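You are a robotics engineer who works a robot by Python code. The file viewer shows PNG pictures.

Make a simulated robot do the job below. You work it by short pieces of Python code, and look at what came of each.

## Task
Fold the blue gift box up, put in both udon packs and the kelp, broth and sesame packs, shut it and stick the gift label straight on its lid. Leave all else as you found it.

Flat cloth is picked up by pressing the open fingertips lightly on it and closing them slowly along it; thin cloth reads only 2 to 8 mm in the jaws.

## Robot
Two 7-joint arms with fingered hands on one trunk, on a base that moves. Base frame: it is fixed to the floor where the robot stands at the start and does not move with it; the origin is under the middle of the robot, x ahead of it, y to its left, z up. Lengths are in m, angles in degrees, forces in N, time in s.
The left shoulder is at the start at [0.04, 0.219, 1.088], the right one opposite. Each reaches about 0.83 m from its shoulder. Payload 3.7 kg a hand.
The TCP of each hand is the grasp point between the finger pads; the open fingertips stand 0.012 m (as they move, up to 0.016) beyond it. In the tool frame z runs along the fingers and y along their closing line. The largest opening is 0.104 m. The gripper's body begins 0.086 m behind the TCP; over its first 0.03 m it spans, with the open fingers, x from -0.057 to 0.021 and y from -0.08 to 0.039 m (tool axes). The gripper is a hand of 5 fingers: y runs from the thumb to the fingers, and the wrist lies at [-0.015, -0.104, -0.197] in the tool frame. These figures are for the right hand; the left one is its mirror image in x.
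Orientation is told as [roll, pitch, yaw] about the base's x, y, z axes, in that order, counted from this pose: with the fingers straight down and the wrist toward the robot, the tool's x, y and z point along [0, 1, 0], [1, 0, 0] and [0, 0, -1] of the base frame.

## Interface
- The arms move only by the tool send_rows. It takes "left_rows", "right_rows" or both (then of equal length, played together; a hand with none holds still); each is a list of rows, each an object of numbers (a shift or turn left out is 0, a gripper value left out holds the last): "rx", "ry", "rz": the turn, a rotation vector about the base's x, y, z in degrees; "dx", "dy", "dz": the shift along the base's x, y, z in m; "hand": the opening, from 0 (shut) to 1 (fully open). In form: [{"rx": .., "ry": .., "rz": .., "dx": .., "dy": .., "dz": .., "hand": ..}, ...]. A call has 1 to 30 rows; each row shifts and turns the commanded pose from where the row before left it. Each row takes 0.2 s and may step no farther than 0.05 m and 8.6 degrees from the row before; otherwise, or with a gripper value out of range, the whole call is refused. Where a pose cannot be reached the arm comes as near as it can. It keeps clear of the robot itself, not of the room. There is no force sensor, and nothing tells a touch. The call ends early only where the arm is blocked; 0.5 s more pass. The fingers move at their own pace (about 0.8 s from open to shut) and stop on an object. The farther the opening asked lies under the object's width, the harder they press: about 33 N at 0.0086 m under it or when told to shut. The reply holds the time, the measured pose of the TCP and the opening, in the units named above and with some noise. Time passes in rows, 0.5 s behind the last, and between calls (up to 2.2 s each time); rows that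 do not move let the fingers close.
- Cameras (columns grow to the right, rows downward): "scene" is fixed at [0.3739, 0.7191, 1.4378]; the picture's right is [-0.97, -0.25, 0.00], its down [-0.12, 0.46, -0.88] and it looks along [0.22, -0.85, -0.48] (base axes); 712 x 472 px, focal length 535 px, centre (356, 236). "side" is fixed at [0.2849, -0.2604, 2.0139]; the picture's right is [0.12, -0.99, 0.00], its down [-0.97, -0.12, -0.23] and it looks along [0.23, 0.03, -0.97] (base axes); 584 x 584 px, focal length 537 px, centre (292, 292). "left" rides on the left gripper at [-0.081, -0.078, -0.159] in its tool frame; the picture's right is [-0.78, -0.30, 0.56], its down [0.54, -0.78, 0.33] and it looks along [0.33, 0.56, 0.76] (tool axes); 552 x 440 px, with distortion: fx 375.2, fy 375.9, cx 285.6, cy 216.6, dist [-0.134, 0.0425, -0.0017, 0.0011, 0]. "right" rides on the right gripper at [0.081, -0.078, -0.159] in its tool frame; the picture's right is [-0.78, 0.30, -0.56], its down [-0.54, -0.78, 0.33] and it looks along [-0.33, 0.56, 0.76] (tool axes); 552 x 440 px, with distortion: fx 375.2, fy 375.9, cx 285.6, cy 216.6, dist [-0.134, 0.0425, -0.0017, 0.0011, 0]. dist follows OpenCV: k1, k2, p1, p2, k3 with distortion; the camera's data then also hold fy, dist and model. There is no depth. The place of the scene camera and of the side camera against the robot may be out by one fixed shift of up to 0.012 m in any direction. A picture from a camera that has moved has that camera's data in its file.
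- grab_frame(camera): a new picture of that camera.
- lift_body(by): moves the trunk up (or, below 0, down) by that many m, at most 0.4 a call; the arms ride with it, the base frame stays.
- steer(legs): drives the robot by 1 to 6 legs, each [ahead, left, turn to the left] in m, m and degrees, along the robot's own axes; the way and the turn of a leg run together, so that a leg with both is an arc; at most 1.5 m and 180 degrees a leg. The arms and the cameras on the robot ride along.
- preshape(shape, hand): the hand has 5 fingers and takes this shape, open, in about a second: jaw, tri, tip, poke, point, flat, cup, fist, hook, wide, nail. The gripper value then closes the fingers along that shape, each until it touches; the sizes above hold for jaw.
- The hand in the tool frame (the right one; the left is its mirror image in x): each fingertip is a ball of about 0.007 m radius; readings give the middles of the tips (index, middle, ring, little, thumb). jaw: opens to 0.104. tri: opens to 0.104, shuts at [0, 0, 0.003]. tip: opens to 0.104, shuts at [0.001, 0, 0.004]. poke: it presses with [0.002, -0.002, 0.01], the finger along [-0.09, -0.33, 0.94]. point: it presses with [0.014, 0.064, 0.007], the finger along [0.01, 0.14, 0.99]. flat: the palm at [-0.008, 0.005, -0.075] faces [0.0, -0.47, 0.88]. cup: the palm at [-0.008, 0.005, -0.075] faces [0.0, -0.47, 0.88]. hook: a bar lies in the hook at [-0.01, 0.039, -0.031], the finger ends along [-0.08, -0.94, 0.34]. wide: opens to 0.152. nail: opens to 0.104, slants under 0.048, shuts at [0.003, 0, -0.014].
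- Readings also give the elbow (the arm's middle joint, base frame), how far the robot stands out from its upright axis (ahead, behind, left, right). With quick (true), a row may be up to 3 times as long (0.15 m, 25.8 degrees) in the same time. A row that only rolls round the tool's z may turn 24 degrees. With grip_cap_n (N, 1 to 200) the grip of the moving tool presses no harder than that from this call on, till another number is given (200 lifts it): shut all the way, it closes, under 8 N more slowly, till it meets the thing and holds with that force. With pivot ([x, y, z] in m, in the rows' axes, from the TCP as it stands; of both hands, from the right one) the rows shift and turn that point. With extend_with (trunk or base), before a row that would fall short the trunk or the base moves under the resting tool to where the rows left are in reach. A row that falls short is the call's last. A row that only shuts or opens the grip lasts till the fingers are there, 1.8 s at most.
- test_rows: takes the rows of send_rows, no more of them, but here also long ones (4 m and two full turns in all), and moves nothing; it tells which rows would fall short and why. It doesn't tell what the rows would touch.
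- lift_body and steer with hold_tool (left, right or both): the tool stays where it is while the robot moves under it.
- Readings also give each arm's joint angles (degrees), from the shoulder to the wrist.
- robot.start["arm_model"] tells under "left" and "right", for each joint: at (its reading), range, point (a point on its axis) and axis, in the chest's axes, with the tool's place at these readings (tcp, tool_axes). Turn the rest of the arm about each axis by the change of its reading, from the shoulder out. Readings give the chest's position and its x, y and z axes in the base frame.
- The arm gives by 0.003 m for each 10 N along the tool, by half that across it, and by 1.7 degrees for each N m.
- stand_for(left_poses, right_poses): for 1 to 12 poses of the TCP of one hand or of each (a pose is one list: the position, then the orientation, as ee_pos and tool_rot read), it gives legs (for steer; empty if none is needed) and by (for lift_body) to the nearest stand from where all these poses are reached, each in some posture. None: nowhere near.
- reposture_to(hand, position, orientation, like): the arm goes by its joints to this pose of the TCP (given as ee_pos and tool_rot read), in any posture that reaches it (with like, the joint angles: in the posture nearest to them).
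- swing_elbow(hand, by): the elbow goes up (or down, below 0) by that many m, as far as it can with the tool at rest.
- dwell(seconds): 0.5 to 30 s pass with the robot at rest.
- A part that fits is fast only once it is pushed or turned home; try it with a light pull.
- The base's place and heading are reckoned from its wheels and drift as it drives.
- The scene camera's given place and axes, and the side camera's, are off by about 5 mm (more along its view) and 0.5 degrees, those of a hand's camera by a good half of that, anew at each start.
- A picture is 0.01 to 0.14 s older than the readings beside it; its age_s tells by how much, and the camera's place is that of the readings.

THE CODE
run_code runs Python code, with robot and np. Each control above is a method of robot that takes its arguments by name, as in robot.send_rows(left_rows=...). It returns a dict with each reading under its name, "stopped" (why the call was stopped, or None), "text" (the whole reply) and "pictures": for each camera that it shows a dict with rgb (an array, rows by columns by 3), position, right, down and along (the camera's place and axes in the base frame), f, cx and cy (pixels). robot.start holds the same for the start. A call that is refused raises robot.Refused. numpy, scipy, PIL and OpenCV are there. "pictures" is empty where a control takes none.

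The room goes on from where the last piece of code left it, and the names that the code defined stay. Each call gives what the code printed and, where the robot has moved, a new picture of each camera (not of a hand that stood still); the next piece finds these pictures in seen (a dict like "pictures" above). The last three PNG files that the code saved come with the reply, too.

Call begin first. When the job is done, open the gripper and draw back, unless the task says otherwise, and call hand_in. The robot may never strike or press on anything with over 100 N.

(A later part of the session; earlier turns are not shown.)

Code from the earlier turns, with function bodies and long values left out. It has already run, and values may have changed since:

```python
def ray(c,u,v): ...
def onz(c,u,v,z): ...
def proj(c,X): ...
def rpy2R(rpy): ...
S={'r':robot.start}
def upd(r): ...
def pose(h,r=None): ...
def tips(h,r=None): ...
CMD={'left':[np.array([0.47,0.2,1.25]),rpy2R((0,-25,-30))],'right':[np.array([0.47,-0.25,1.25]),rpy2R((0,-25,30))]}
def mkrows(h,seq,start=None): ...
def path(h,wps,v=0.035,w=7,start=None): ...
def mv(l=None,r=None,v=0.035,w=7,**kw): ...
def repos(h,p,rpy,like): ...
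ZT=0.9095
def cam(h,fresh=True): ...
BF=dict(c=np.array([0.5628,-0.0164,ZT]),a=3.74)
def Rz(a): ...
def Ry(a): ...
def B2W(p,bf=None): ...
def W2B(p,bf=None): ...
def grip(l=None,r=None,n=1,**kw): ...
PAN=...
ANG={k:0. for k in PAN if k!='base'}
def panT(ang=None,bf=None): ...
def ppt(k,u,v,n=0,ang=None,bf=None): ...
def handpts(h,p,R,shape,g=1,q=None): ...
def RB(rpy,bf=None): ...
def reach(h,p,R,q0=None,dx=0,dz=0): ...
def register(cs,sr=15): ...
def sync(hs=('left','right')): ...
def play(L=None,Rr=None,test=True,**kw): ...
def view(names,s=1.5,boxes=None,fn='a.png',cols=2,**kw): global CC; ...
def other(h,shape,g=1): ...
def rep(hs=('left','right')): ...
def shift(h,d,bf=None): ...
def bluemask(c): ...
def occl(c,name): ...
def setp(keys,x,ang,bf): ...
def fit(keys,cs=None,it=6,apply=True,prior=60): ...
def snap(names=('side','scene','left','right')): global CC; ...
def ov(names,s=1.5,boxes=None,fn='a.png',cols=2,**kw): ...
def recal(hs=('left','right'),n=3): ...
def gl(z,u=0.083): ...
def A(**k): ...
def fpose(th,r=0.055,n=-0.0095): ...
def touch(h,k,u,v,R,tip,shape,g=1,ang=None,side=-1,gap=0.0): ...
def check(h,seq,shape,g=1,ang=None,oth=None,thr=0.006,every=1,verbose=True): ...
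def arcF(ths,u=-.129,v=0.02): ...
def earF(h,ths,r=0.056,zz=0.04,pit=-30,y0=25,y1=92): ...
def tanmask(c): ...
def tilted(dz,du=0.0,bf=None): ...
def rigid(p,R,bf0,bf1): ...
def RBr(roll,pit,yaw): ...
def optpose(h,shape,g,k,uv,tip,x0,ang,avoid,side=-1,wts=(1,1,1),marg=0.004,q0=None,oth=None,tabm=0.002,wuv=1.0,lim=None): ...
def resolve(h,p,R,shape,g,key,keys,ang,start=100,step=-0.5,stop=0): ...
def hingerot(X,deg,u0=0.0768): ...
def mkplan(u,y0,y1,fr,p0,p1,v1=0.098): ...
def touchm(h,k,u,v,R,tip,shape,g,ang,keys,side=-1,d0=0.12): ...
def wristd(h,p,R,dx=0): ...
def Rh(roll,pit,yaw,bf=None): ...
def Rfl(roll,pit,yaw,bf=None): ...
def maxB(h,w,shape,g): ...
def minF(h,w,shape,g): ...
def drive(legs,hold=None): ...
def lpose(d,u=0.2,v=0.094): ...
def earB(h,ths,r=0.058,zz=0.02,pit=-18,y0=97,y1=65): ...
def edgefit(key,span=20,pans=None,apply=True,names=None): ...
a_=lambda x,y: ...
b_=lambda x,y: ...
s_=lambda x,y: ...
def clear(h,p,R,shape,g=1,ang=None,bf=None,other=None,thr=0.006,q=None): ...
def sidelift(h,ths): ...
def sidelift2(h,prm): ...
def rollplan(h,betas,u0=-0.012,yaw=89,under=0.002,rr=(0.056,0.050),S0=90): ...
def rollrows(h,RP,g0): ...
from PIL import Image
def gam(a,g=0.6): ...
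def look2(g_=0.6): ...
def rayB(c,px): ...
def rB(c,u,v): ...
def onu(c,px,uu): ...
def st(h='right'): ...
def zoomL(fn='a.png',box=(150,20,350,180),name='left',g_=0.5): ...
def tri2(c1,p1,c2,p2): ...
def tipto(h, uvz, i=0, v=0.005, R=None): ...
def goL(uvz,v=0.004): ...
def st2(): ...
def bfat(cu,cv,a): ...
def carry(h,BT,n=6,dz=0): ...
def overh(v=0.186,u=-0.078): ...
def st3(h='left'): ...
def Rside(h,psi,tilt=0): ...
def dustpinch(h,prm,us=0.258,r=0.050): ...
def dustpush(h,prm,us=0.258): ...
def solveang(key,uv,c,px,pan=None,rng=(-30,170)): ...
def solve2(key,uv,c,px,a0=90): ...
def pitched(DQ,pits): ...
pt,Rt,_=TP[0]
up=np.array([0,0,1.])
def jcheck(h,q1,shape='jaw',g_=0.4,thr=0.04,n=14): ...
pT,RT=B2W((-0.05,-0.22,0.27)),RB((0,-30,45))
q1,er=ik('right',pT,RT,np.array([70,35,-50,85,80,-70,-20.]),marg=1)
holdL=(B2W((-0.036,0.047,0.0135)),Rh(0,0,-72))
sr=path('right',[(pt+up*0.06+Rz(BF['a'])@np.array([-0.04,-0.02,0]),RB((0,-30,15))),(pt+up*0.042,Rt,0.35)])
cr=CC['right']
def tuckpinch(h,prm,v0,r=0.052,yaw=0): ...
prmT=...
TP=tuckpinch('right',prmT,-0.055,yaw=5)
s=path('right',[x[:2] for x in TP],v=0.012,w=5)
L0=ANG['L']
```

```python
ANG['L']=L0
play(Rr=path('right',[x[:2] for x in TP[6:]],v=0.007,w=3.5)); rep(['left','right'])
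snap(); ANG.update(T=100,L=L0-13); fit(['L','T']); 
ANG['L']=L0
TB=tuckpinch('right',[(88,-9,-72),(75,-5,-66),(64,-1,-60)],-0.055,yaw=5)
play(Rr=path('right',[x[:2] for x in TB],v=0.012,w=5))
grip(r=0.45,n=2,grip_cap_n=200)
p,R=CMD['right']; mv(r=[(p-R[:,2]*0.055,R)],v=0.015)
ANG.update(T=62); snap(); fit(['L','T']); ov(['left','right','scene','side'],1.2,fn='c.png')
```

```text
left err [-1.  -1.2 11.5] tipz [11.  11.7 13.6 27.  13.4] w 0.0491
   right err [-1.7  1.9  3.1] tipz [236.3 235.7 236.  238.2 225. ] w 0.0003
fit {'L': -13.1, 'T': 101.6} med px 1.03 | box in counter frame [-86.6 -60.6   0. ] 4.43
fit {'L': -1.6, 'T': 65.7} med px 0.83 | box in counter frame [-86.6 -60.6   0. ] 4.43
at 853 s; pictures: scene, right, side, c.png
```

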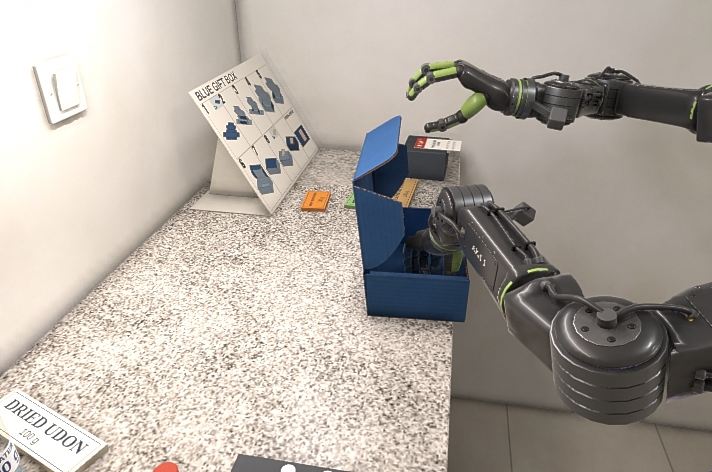

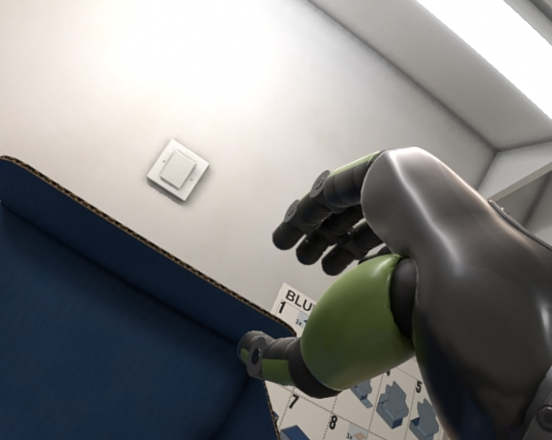

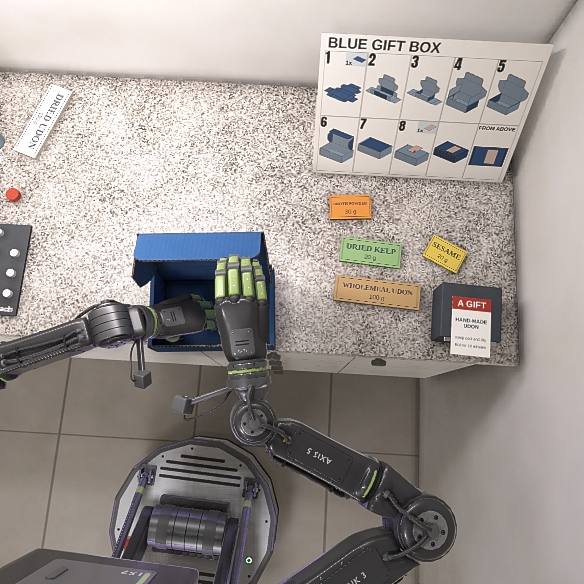

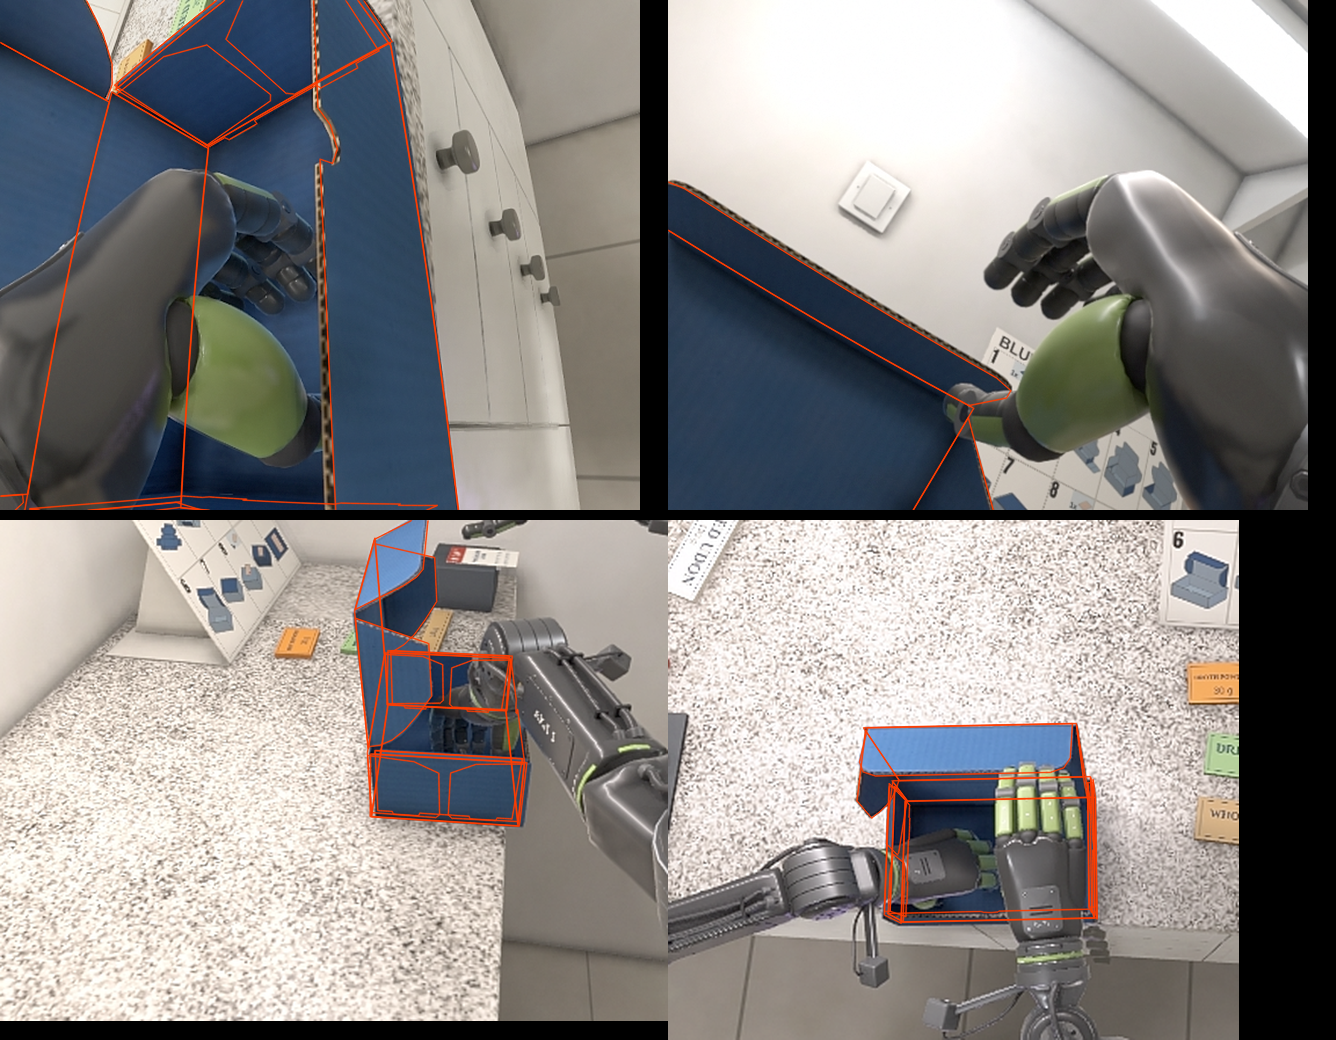

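```python
def pushpose(h,bf,du=0.0,z=0.030,v=0.075):
    s=1 if h=='left' else -1
    R=Rz(bf['a'])@Rz(-s*25)@Ry(-25)@rpy2R((0,0,0))
    p=B2W((-0.12,s*v,z),bf); pts,rs,tag=handpts(h,p,R,'jaw',0.0)
    P=(pts-bf['c'])@Rz(bf['a']); m=P[:,2]-rs<0.078
    d=-0.0785-(P[m,0]+rs[m]).max()
    return (p+Rz(bf['a'])@np.array([d+du,0,0]),R)
BT=bfat(-0.035,-0.060,0)
pl,pr=pushpose('left',BF,-0.015),pushpose('right',BF,-0.015)
sl=path('left',[shift('left',(0,0,0.02)),(B2W((-0.04,0.047,0.11)),None),(B2W((-0.12,0.10,0.12)),RB((0,-15,-50)),0.0),(pl[0]+[0,0,0.02],pl[1]),pl],v=0.025)
sr=path('right',[(B2W((-0.06,-0.10,0.24)),RB((0,-35,20))),(B2W((-0.11,-0.09,0.14)),pr[1],0.0),pr],v=0.025)
check('right',sr,'jaw',0.3,thr=0.02);check('left',sl,'jaw',0.4,thr=0.02,oth=handpts('right',*pr,'jaw',0))
for h in ('left','right'):
    p,R=pushpose(h,BT); print(W2B(p,BT).round(3),reach(h,p,R)[0].round(0),clear(h,p,R,'jaw',0,bf=BT,thr=0.015))
```

```text
right n 15 ik err 0.0 q end [ 62.  74. -87. 130.  14. -28.  63.] {'F': (1.5, 'r1', 13), 'eFr': (6.3, 'l2', 13), 'Sr': (6.5, 'l2', 13), 'Rr': (8.0, 'l2', 13), 'Ir': (7.7, 'l2', 13)}
left n 14 ik err 0.0 q end [ 55.  23. -86. 128.  -3. -90.  77.] {'base': (9.8, 'i2', 0), 'F': (-0.6, 'r1', 13), 'eFl': (7.4, 'l1', 13), 'Rl': (7.4, 'l2', 11), 'Il': (7.4, 'l2', 11), 'table': (12.0, 'i2', 0), 'Sl': (8.1, 'l1', 13)}
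[-0.108  0.075  0.03 ] [ 46.  26. -67. 118.   3. -72.  58.] {'F': (1.2, 'r0'), 'eFl': (4.0, 'l1'), 'Sl': (3.5, 'l1'), 'Rl': (7.6, 'l0'), 'Il': (7.0, 'l1')}
[-0.108 -0.075  0.03 ] [ 27.  53. -38. 121.  34. -44.  27.] {'F': (1.2, 'r0'), 'eFr': (4.0, 'l1'), 'Sr': (3.5, 'l1'), 'Rr': (7.6, 'l0'), 'Ir': (7.0, 'l1')}
at 853 s; pictures: none, as the robot has not moved
```

```python
def pushpose(h,bf,du=0.0,z=0.030,v=0.075):
    s=1 if h=='left' else -1
    R=Rz(bf['a'])@Rz(-s*30)@Ry(-55)@rpy2R((0,0,0))
    p=B2W((-0.12,s*v,z),bf); pts,rs,tag=handpts(h,p,R,'jaw',0.0)
    P=(pts-bf['c'])@Rz(bf['a']); m=P[:,2]-rs<0.078
    d=-0.0785-(P[m,0]+rs[m]).max()
    return (p+Rz(bf['a'])@np.array([d+du,0,0]),R)
pl,pr=pushpose('left',BF,-0.012),pushpose('right',BF,-0.012)
sl=path('left',[shift('left',(0,0,0.02)),(B2W((-0.04,0.047,0.11)),None),(B2W((-0.115,0.11,0.12)),RB((0,-25,-50)),0.0),(pl[0]+[-0.005,0,0.04],pl[1]),pl],v=0.025)
sr=path('right',[(B2W((-0.06,-0.12,0.24)),RB((0,-40,25))),(B2W((-0.11,-0.10,0.14)),pr[1],0.0),pr],v=0.025)
check('right',sr,'jaw',0.0,thr=0.02);check('left',sl,'jaw',0.0,thr=0.02,oth=handpts('right',*pr,'jaw',0))
for h in ('left','right'):
    p,R=pushpose(h,BT); print(W2B(p,BT).round(3),reach(h,p,R)[0].round(0),clear(h,p,R,'jaw',0,bf=BT,thr=0.015))
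print(robot.test_rows(right_rows=mkrows('right',sr[:30]))['text'][:150]); print(robot.test_rows(left_rows=mkrows('left',sl[:30]))['text'][:150])
```

```text
right n 15 ik err 0.0 q end [ -9.  51. -16. 117. -16.   9.  60.] {'Sr': (10.5, 'l2', 13), 'F': (12.0, 'r2', 12), 'eFr': (12.5, 'l2', 13), 'Rr': (15.0, 'l2', 12), 'Ir': (15.2, 'r2', 12)}
left n 18 ik err 0.0 q end [ 26.  29. -77. 122. -55. -60.  82.] {'base': (9.8, 'i2', 0), 'F': (13.0, 'l2', 17), 'table': (12.0, 'i2', 0), 'Sl': (12.1, 'l2', 17), 'Rl': (19.1, 'l2', 14), 'Il': (17.1, 'l2', 17), 'eFl': (13.1, 'l2', 17)}
[-0.102  0.075  0.03 ] [  0.   5. -28. 113.  -7. -19.  11.] {'F': (1.0, 'l2'), 'eFl': (1.2, 'l2'), 'Sl': (1.0, 'l2'), 'Il': (5.2, 'l2')}
[-0.102 -0.075  0.03 ] [  6.  48. -28. 111.  48.   2.  -3.] {'F': (1.0, 'l2'), 'eFr': (1.2, 'l2'), 'Sr': (1.0, 'l2'), 'Ir': (5.2, 'l2')}
every row is in reach
right fingertips at the last pose, as now bent (base frame): [[0.386, -0.155, 0.962], [0.396, -0.168, 0.962], [0.404, -0.182, 0.
every row is in reach
left fingertips at the last pose, as now bent (base frame): [[0.366, -0.036, 0.966], [0.371, -0.02, 0.966], [0.376, -0.004, 0.96
at 853 s; pictures: scene, side
```

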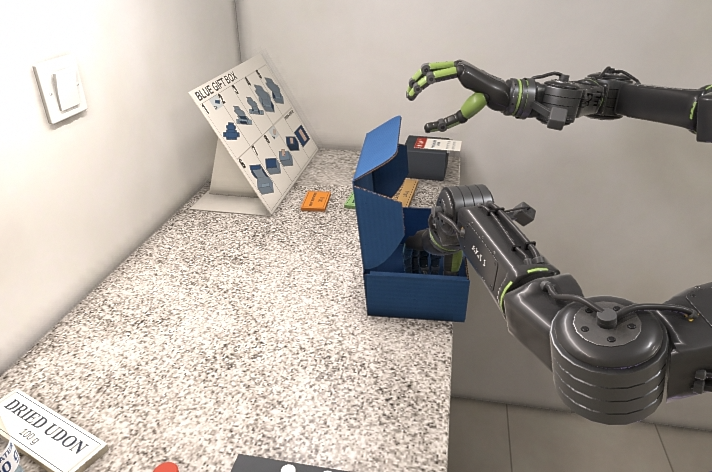

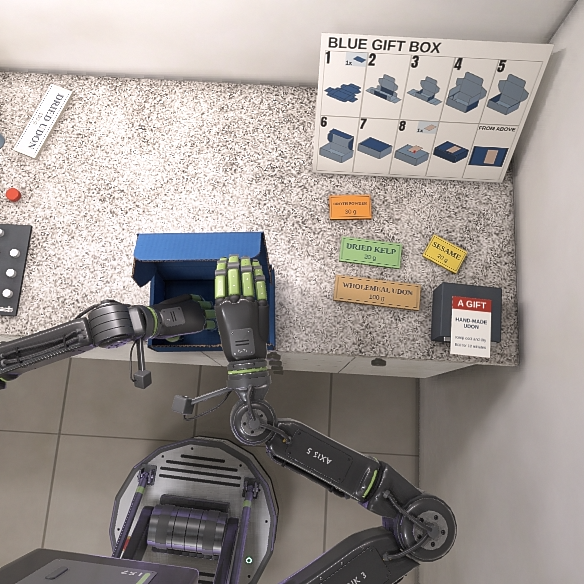

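```python
def push1(bf,du=0.0,z=0.026,v=0.012,yaw=2,pit=-45):
    h='right';R=Rz(bf['a']+yaw)@Ry(pit)@rpy2R((0,0,0))
    p=B2W((-0.12,v,z),bf); pts,rs,tag=handpts(h,p,R,'jaw',0.0)
    P=(pts-bf['c'])@Rz(bf['a']); m=P[:,2]-rs<0.078
    d=-0.0785-(P[m,0]+rs[m]).max(); 
    return (p+Rz(bf['a'])@np.array([d+du,0,0]),R)
pr=push1(BF,-0.012)
sl=path('left',[shift('left',(0,0,0.02)),(B2W((-0.04,0.047,0.11)),None),(B2W((-0.08,0.20,0.13)),RB((0,-10,-60))),(np.array([0.40,0.24,1.06]),rpy2R((0,-15,-40)))],v=0.025)
check('left',sl,'jaw',0.5,thr=0.02); play(L=sl)
sr=path('right',[(B2W((-0.06,-0.05,0.24)),RB((0,-45,10))),(B2W((-0.115,0.0,0.14)),pr[1],0.0),pr],v=0.025)
check('right',sr,'jaw',0.0,thr=0.02)
p,R=push1(BT); print(clear('right',p,R,'jaw',0,bf=BT,thr=0.015), W2B(p,BT))
play(Rr=sr)
mv(r=[push1(BF),push1(BT)],v=0.006,w=2); rep(['right'])
mv(r=[shift('right',(-0.03,0,0.0),BT),shift('right',(-0.04,-0.03,0.10),BT)],v=0.015)
BF.update(BT); snap(); fit(['x','y','a','L'])
```

```text
left n 18 ik err 0.0 q end [ 72.  74. -64. 116.  89. -48.   1.] {'base': (9.8, 'i2', 0), 'F': (11.1, 'th0', 0), 'eFl': (14.4, 'th0', 0), 'Sl': (17.5, 'th0', 0), 'Rl': (11.8, 'th0', 0), 'Il': (11.0, 'th0', 0), 'table': (12.0, 'i2', 0)}
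right n 14 ik err 0.015 q end [  85.   32. -135.  131.  -26.  -96.  122.] {'F': (13.0, 'm1', 13)}
{'F': (1.0, 'm1'), 'table': (13.8, 'th2')} [-0.0944  0.012   0.026 ]
TEST: right hand would fall short: row 8, 9 (row 8: joint 4 at its end (1 is at the shoulder); short by 0.026 m and 2.0 degrees; another posture of the arm reaches the last pose; with extend_with the robot looks for a place from which the rows are in reach)
right fingertips at the last pose, as now bent (base frame): [[0.39, -0.075, 0.954], [0.393, -0.092, 0.954], [0.394, -0.108, 0.957], [0.39, -0.124, 0.967], [0.348, -0.088, 0.911]]
Traceback (most recent call last):
  File "code178", line 13, in <module>
    play(Rr=sr)
    ~~~~^^^^^^^
  File "code18", line 51, in play
    if 'every row is in reach' not in tx: print('TEST:',tx);raise RuntimeError('out of reach')
                                                            ^^^^^^^^^^^^^^^^^^^^^^^^^^^^^^^^^^
RuntimeError: out of reach
at 858 s; pictures: scene, left, side
```

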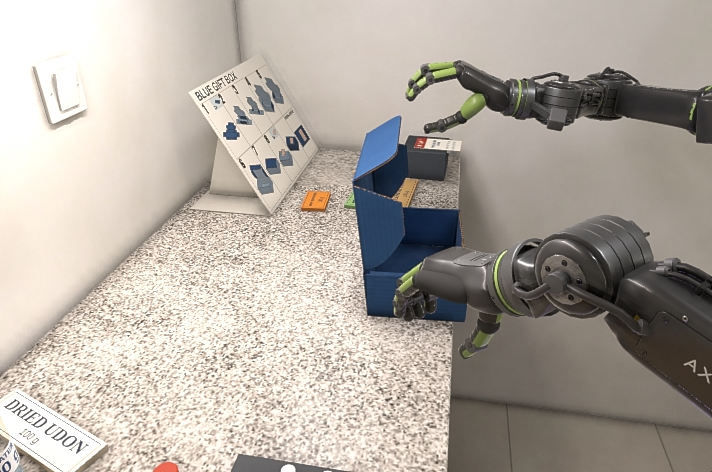

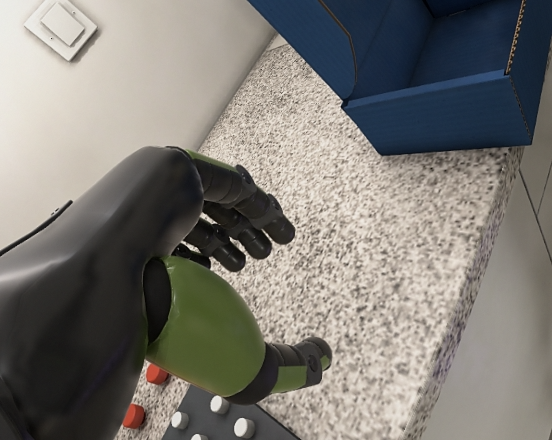

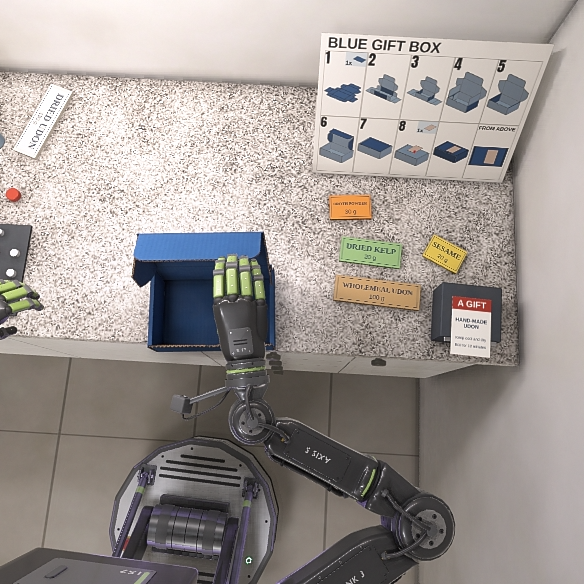

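```python
sr=path('right',[(B2W((-0.03,-0.05,0.20)),RB((0,-30,15))),(B2W((-0.105,-0.01,0.115)),RB((0,-20,15)),0.0),(pr[0]+[-0.012,0,0.03],RB((0,-35,8))),pr],v=0.025)
check('right',sr,'jaw',0.0,thr=0.02)
play(Rr=sr); print(S['r']['right_joint angles'])
mv(r=[push1(BF),push1(BT)],v=0.006,w=2); rep(['right'])
mv(r=[shift('right',(-0.03,0,0.0),BT),(B2W((-0.12,-0.04,0.12),BT),RB((0,-20,15),BT))],v=0.015)
BF.update(BT); snap(); fit(['x','y','a','L'])
```

```text
right n 15 ik err 0.0 q end [ 51.  45. -96. 131. -36. -79.  95.] {'T': (20.0, 'm2', 0), 'F': (13.0, 'm1', 14)}
[51.4, 45.2, -97.3, 130.9, -36.7, -79.0, 95.7]
   right err [-0.9  0.1 -0.3] tipz [22.4 25.5 28.8 38.8 35.1] w 0.0001
fit {'x': -2.7, 'y': 5.5, 'a': 2.5, 'L': -2.2} med px 0.75 | box in counter frame [-37.3 -54.3   0. ] 2.46
at 868 s; pictures: scene, right, side
```

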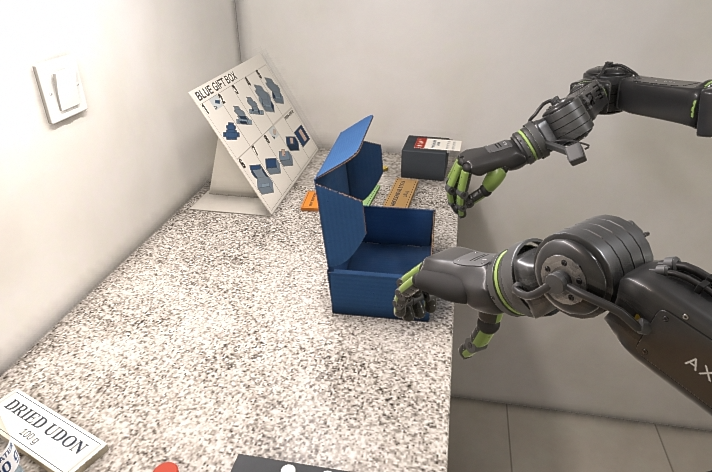

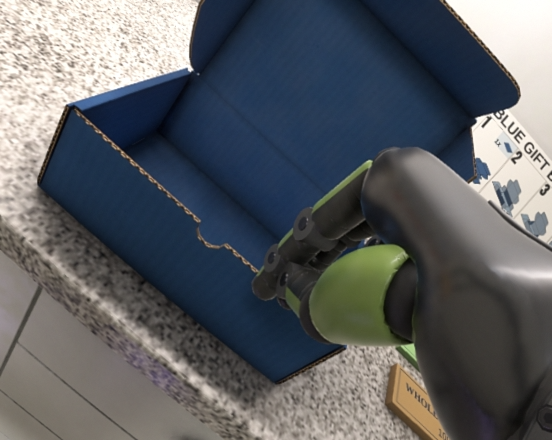

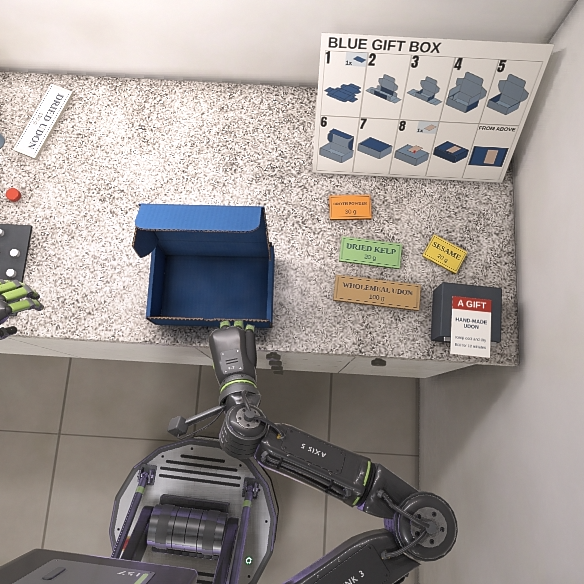

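```python
sr=path('right',[(np.array([0.42,-0.30,1.06]),rpy2R((0,-15,12)),0.75),(np.array([0.545,-0.47,1.045]),rpy2R((0,-8,5)))])
check('right',sr,'jaw',0.75,thr=0.02); play(Rr=sr); recal(); print(S['r']['right_joint angles'])
cA=cam('right'); Image.fromarray(cA['rgb']).resize((1104,880),Image.BICUBIC).save('a.png')
mv(r=[(np.array([0.56,-0.38,1.00]),rpy2R((0,-15,-10)))]); r=robot.dwell(seconds=0.5); upd(r)
cB=cam('right'); Image.fromarray(cB['rgb']).resize((1104,880),Image.BICUBIC).save('b.png')
```

```text
right n 13 ik err 0.0 q end [ 86.  63. -80.  66.  88. -51.  -3.] {}
[87.6, 63.6, -81.0, 67.0, 88.0, -50.8, -2.3]
at 876 s; pictures: scene, right, side, a.png, b.png
```

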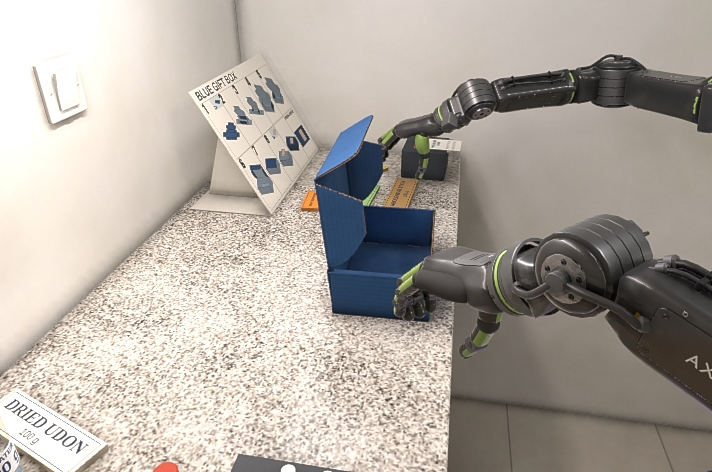

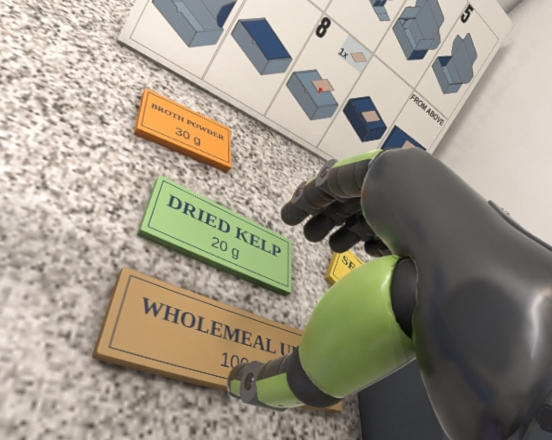

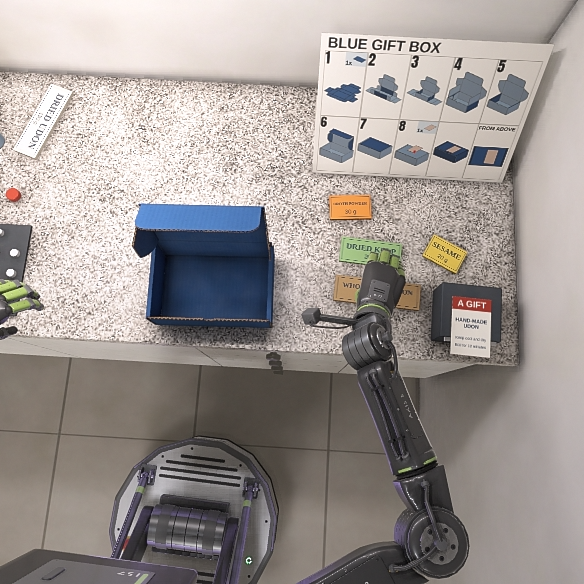

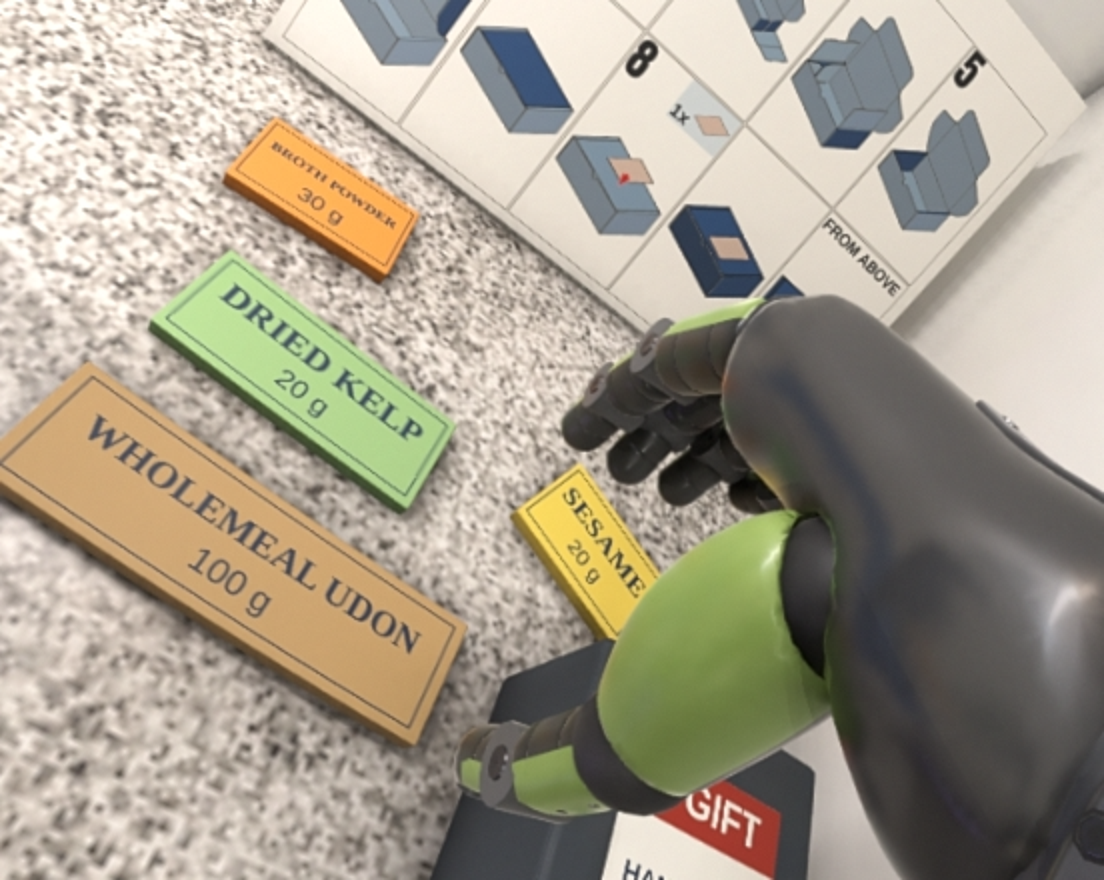

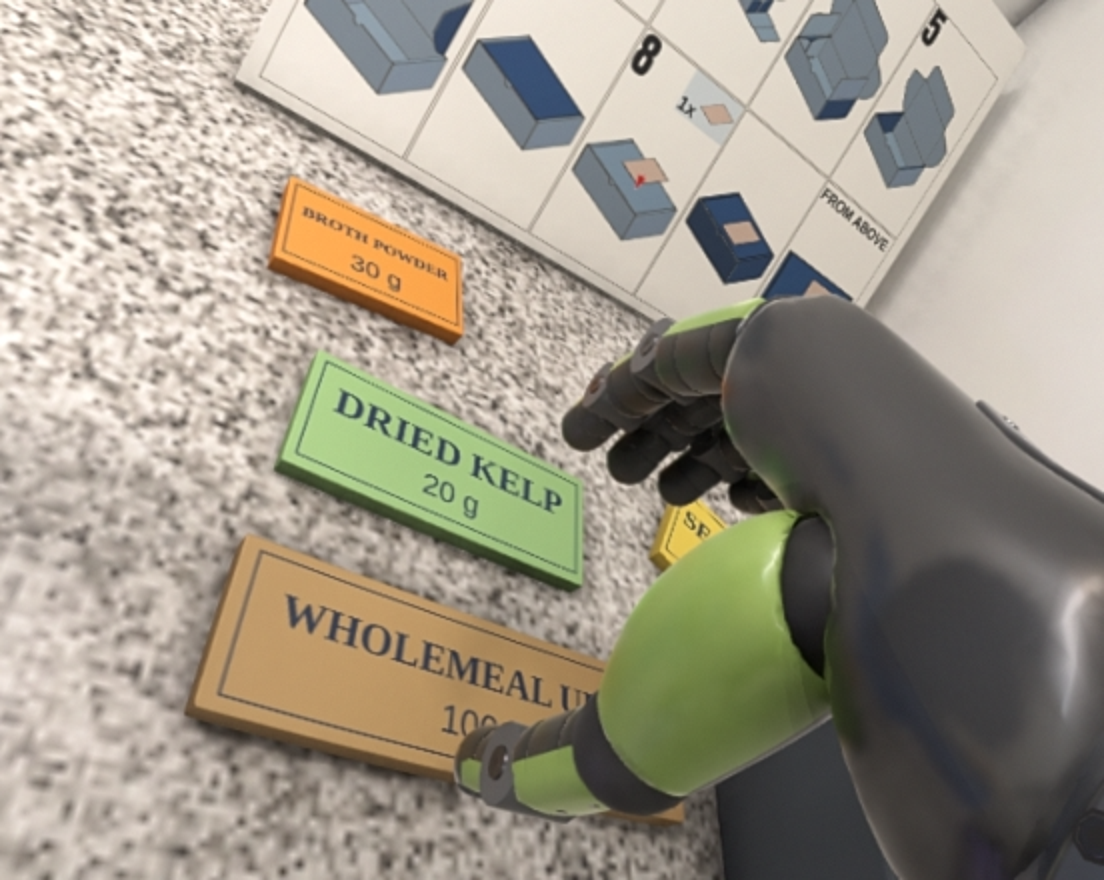

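```python
def triW(c1,p1,c2,p2):
    o1=np.array(c1['position']);o2=np.array(c2['position']);d1=ray(c1,*p1);d2=ray(c2,*p2)
    d1=d1[1] if isinstance(d1,tuple) else d1; d2=d2[1] if isinstance(d2,tuple) else d2
    t=np.linalg.lstsq(np.c_[d1,-d2],o2-o1,rcond=None)[0]; a=o1+d1*t[0]; b=o2+d2*t[1]
    return ((a+b)/2).round(4), round(float(np.linalg.norm(a-b)),4)
h2=lambda p:(p[0]/2-0.5,p[1]/2-0.5)
for n,a,b in [('udon FL',(92,363),(245,535)),('kelp FL',(232,250),(319,350)),('kelp FR',(456,425),(583,478)),('kelp NR',(408,500),(582,580)),('kelp NL',(150,320),(276,461)),('kelp NRb',(404,513),(576,591)),
    ('broth FL',(274,117),(291,178)),('broth FR',(419,211),(461,256)),('broth NR',(385,270),(461,331)),('broth NL',(224,173),(269,256)),('broth NRb',(382,283),(455,345))]:
    print(n,triW(cA,h2(a),cB,h2(b)))
def height(c,ptop,pbot):
    B_=np.array(onz(c,*h2(pbot),ZT)); zs=np.arange(0,0.03,0.0002)
    e=[np.linalg.norm(np.array(proj(c,B_+[0,0,z])).ravel()[:2]-h2(ptop)) for z in zs]; return zs[np.argmin(e)].round(4),round(min(e),1)
print('udon',height(cA,(416,735),(413,746)),'kelp',height(cA,(408,500),(404,513)),height(cB,(582,580),(576,591)),'broth',height(cA,(385,270),(382,283)),height(cB,(461,331),(455,345)),'ses',height(cA,(513,513),(513,523)))
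Image.fromarray(cA['rgb']).crop((170,220,290,380)).resize((840,1120),Image.BICUBIC).save('a.png')
```

```text
udon FL (array([ 0.5901, -0.3181,  0.9138]), 0.0006)
kelp FL (array([ 0.675 , -0.3218,  0.9161]), 0.0014)
kelp FR (array([ 0.6729, -0.4501,  0.9181]), 0.0031)
kelp NR (array([ 0.6201, -0.4484,  0.9198]), 0.0003)
kelp NL (array([ 0.6215, -0.3203,  0.9129]), 0.0009)
kelp NRb (array([ 0.6189, -0.4511,  0.9122]), 0.001)
broth FL (array([ 0.761 , -0.2845,  0.9185]), 0.0015)
broth FR (array([ 0.7745, -0.3715,  0.9201]), 0.0009)
broth NR (array([ 0.7233, -0.3786,  0.919 ]), 0.0015)
broth NL (array([ 0.7124, -0.2908,  0.9136]), 0.0022)
broth NRb (array([ 0.7241, -0.3811,  0.9096]), 0.0012)
udon (np.float64(0.0052), np.float64(4.9)) kelp (np.float64(0.0088), np.float64(3.7)) (np.float64(0.0062), np.float64(3.1)) broth (np.float64(0.0088), np.float64(2.6)) (np.float64(0.0086), np.float64(2.4)) ses (np.float64(0.0042), np.float64(4.2))
at 876 s; pictures: a.png
```

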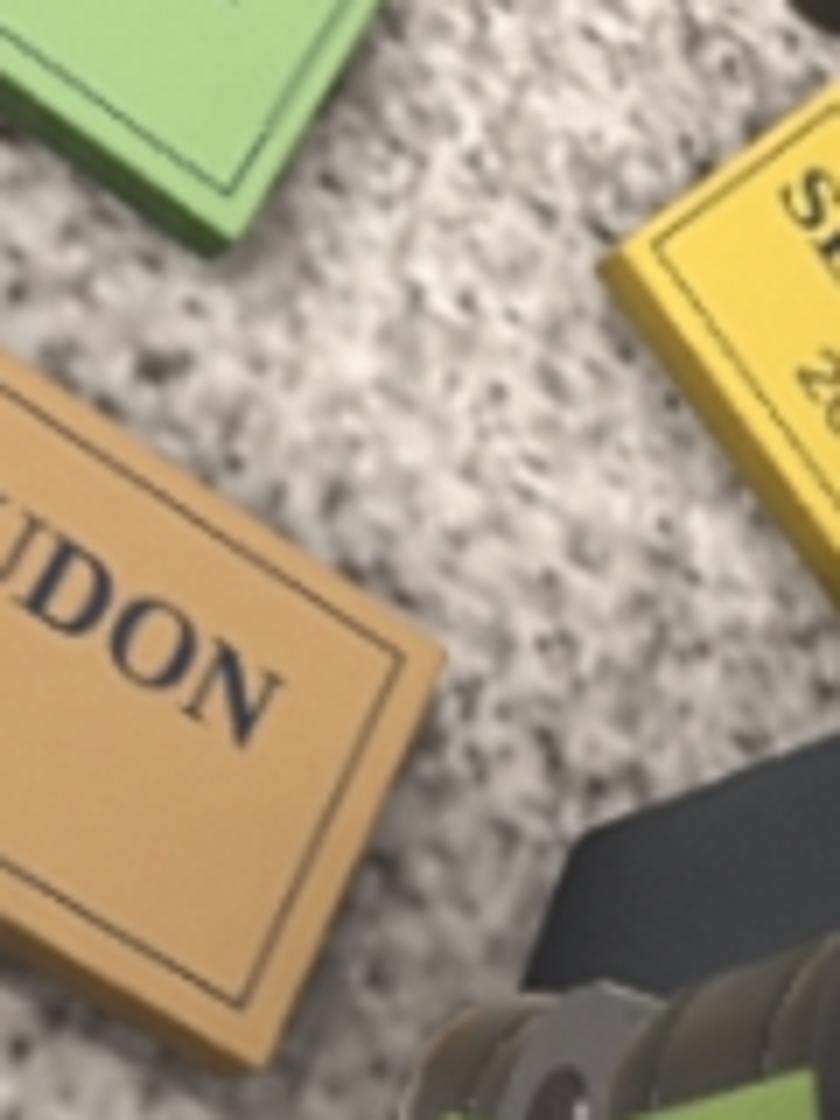

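```python
def rect(pts):
    P=np.array(pts)[:,:2]; c=P.mean(0); e=(P[0]-P[1])+(P[3]-P[2]); w=(P[0]-P[3])+(P[1]-P[2])
    return c.round(4), round(np.degrees(np.arctan2(-e[0],e[1])),1), round(np.linalg.norm(e)/2,4), round(np.linalg.norm(w)/2,4)
o=lambda c,p,t: np.array(onz(c,*h2(p),ZT+t))
print('udon',rect([o(cA,(92,363),.013),o(cA,(467,625),.013),o(cA,(416,735),.013),o(cB,(186,710),.013)]), o(cB,(245,535),.013),o(cA,(92,363),.013))
print('kelp',rect([o(cA,p,.009) for p in [(232,250),(456,425),(408,500),(150,320)]]),rect([o(cB,p,.009) for p in [(319,350),(583,478),(582,580),(276,461)]]))
print('broth',rect([o(cA,p,.0095) for p in [(274,117),(419,211),(385,270),(224,173)]]),rect([o(cB,p,.0095) for p in [(291,178),(461,256),(461,331),(269,256)]]))
r=robot.preshape(shape='tri',hand='right'); upd(r); print(r['right_fingertips'],r['right_gripper_width'])
for gg in (0.72,0.52):
    r=grip(r=gg,n=3); print(r['right_fingertips'],r['right_gripper_width'])
```

```text
udon (array([ 0.5589, -0.4066]), np.float64(0.6), np.float64(0.1769), np.float64(0.0522)) [ 0.5853 -0.3166  0.9225] [ 0.5851 -0.3207  0.9225]
kelp (array([ 0.6452, -0.3859]), np.float64(0.4), np.float64(0.127), np.float64(0.0523)) (array([ 0.6468, -0.3851]), np.float64(1.0), np.float64(0.1296), np.float64(0.0545))
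broth (array([ 0.7407, -0.3323]), np.float64(10.7), np.float64(0.0874), np.float64(0.0538)) (array([ 0.7427, -0.3313]), np.float64(10.4), np.float64(0.0895), np.float64(0.0535))
[[0.0084, 0.0587, 0.0031], [-0.0087, 0.0593, 0.0041], [-0.0255, -0.0065, -0.0521], [-0.0354, -0.0082, -0.0569], [0.0008, -0.0587, 0.0024]] 0.0992
[[0.0076, 0.0432, 0.0037], [-0.0087, 0.0446, 0.0037], [-0.0247, -0.0071, -0.0548], [-0.0364, -0.0081, -0.0607], [-0.0005, -0.0459, 0.0029]] 0.0745
[[0.008, 0.0335, 0.0043], [-0.0093, 0.0335, 0.0027], [-0.0247, -0.0071, -0.0548], [-0.0354, -0.0074, -0.0615], [-0.0003, -0.0355, 0.0024]] 0.0532
at 880 s; pictures: scene, right, side
```

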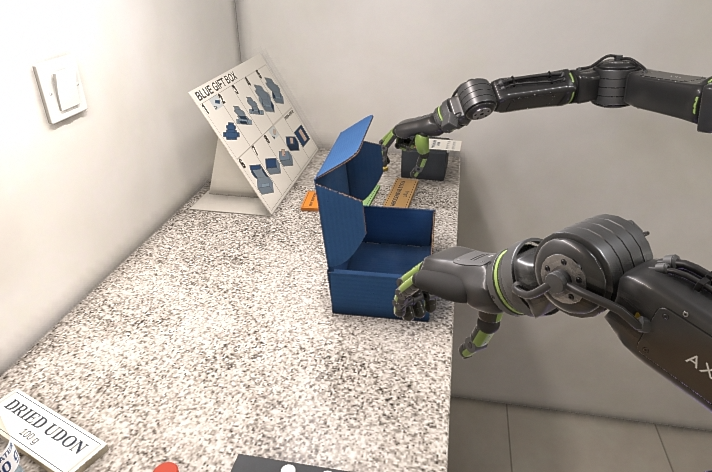

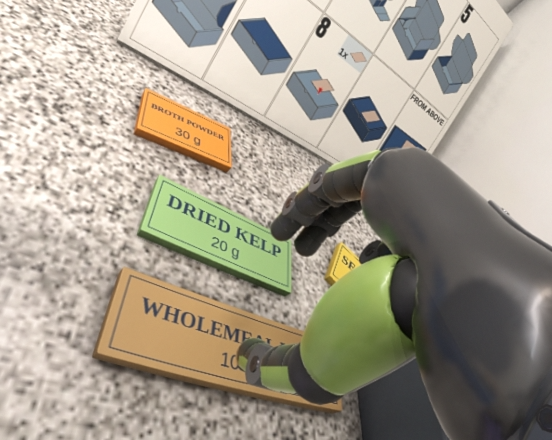

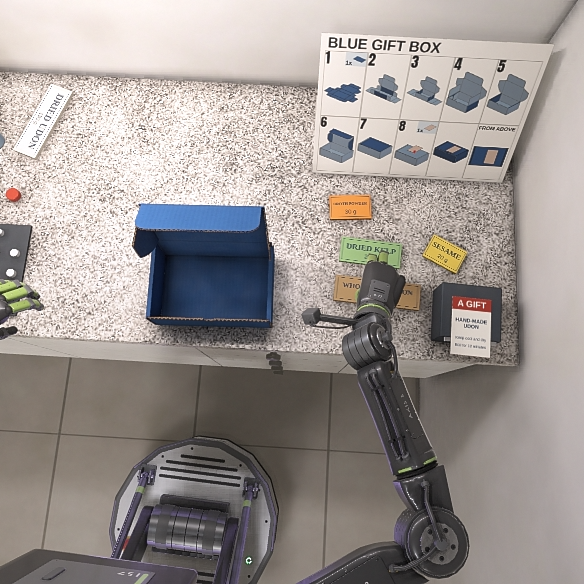

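```python
def pick(h,xy,yaw,zt=0.0125,g0=0.70,cap=12,pit=0.7):
    R=Rz(yaw)@Ry(pit)@rpy2R((0,0,0)); p=np.array([xy[0],xy[1],ZT+zt])
    s=path(h,[(p+[0,0,0.04],R,g0),(p+[0,0,0.015],R)],v=0.025); check(h,s,'jaw',g0,thr=0.012)
    play(**{('L' if h=='left' else 'Rr'):s})
    return p,R
p,R=pick('right',(0.5595,-0.4065),0.7)
rep(['right']); zoomL('a.png',(100,100,450,440),'right',0.9)
for u in (0.0,0.006,0.012):
    c=clear('right',B2W((u,0,0.0157)),RB((0,0.7,0)),'jaw',0.64,thr=0.025); c.pop('base');c.pop('table'); print(u,c)
```

```text
right n 4 ik err 0.0 q end [ 79.  53. -85.  63.  78. -48.  13.] {'!packsR': (1.0, 'm2', 3)}
   right err [-0.5  0.6 -2.7] tipz [20.1 21.2 79.7 86.4 22. ] w 0.0722
0.0 {'F': (18.9, 'th0'), 'B': (12.1, 'm0'), 'L': (22.8, 'm0')}
0.006 {'F': (24.9, 'th0'), 'B': (6.1, 'm0'), 'L': (17.4, 'm0')}
0.012 {'B': (0.1, 'm0'), 'L': (11.7, 'm0')}
at 881 s; pictures: scene, right, side, a.png
```

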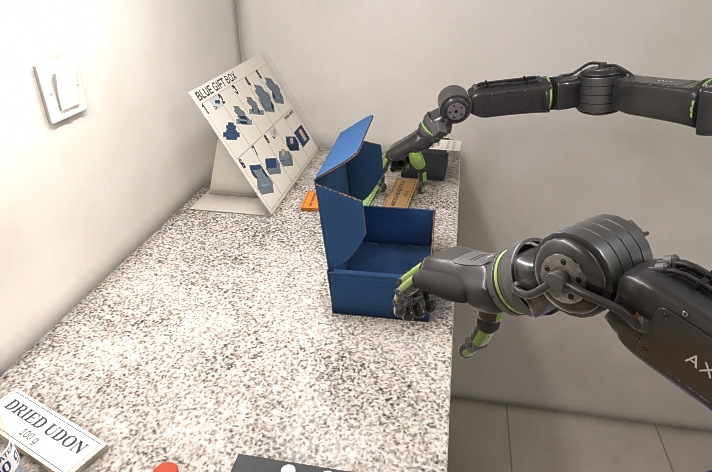

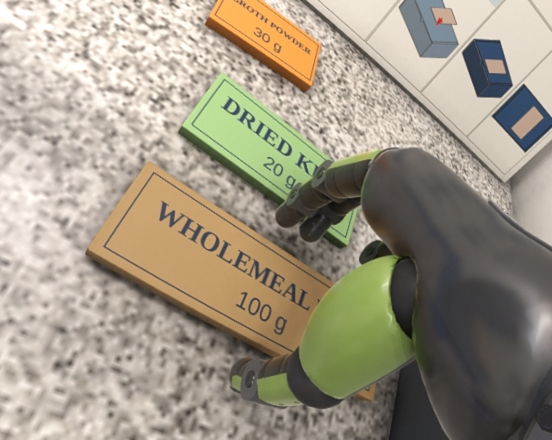

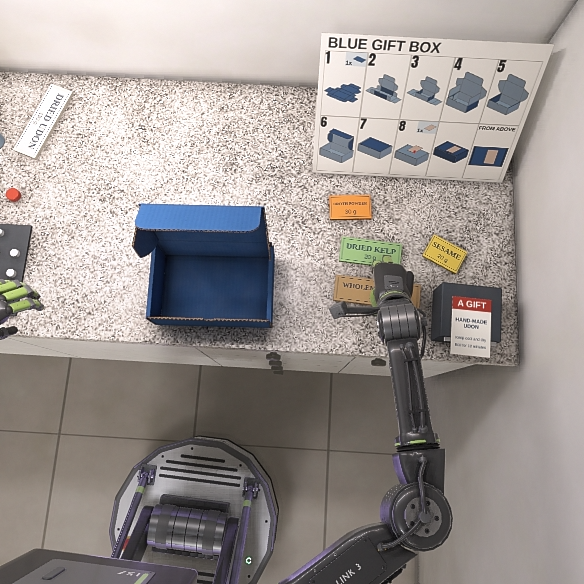

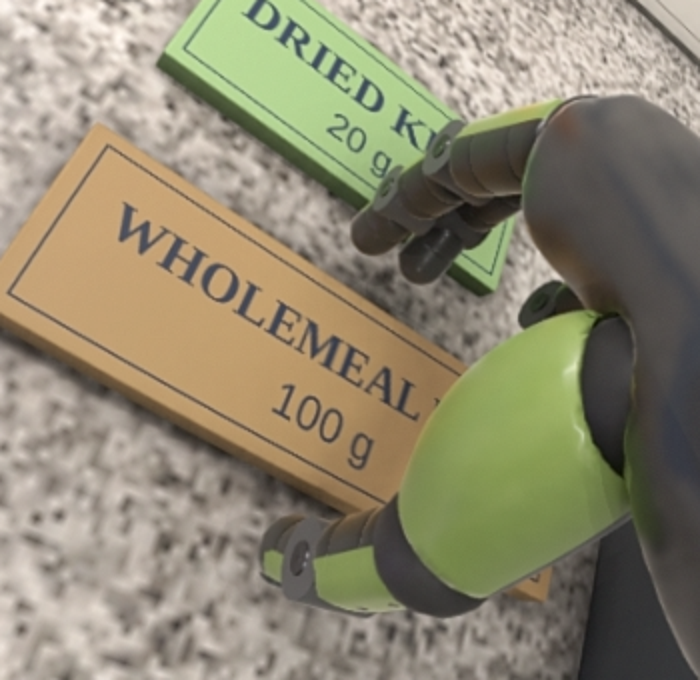

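```python
def down_grab(h,p,cap=12,lift=0.03):
    e=pose(h)[0]-CMD[h][0]
    k='l' if h=='left' else 'r'
    mv(**{k:[(p-e,None)]},v=0.005); rep([h])
    grip(**{k:0.0},n=2,grip_cap_n=cap); rep([h])
    mv(**{k:[(p-e+[0,0,lift],None)]},v=0.008); rep([h])
down_grab('right',p)
zoomL('a.png',(0,100,450,440),'right',0.9)
```

```text
right err [-0.8 -0.9 -1.6] tipz [ 8.9 10.1 68.6 75.4 10.7] w 0.0722
   right err [-1.7  0.4 -0.4] tipz [10.1 11.  74.  79.9 11.3] w 0.0497
   right err [ 0.  -0.5 -1.2] tipz [ 39.2  40.1 109.1 115.2  40.5] w 0.0496
at 885 s; pictures: scene, right, side, a.png
```

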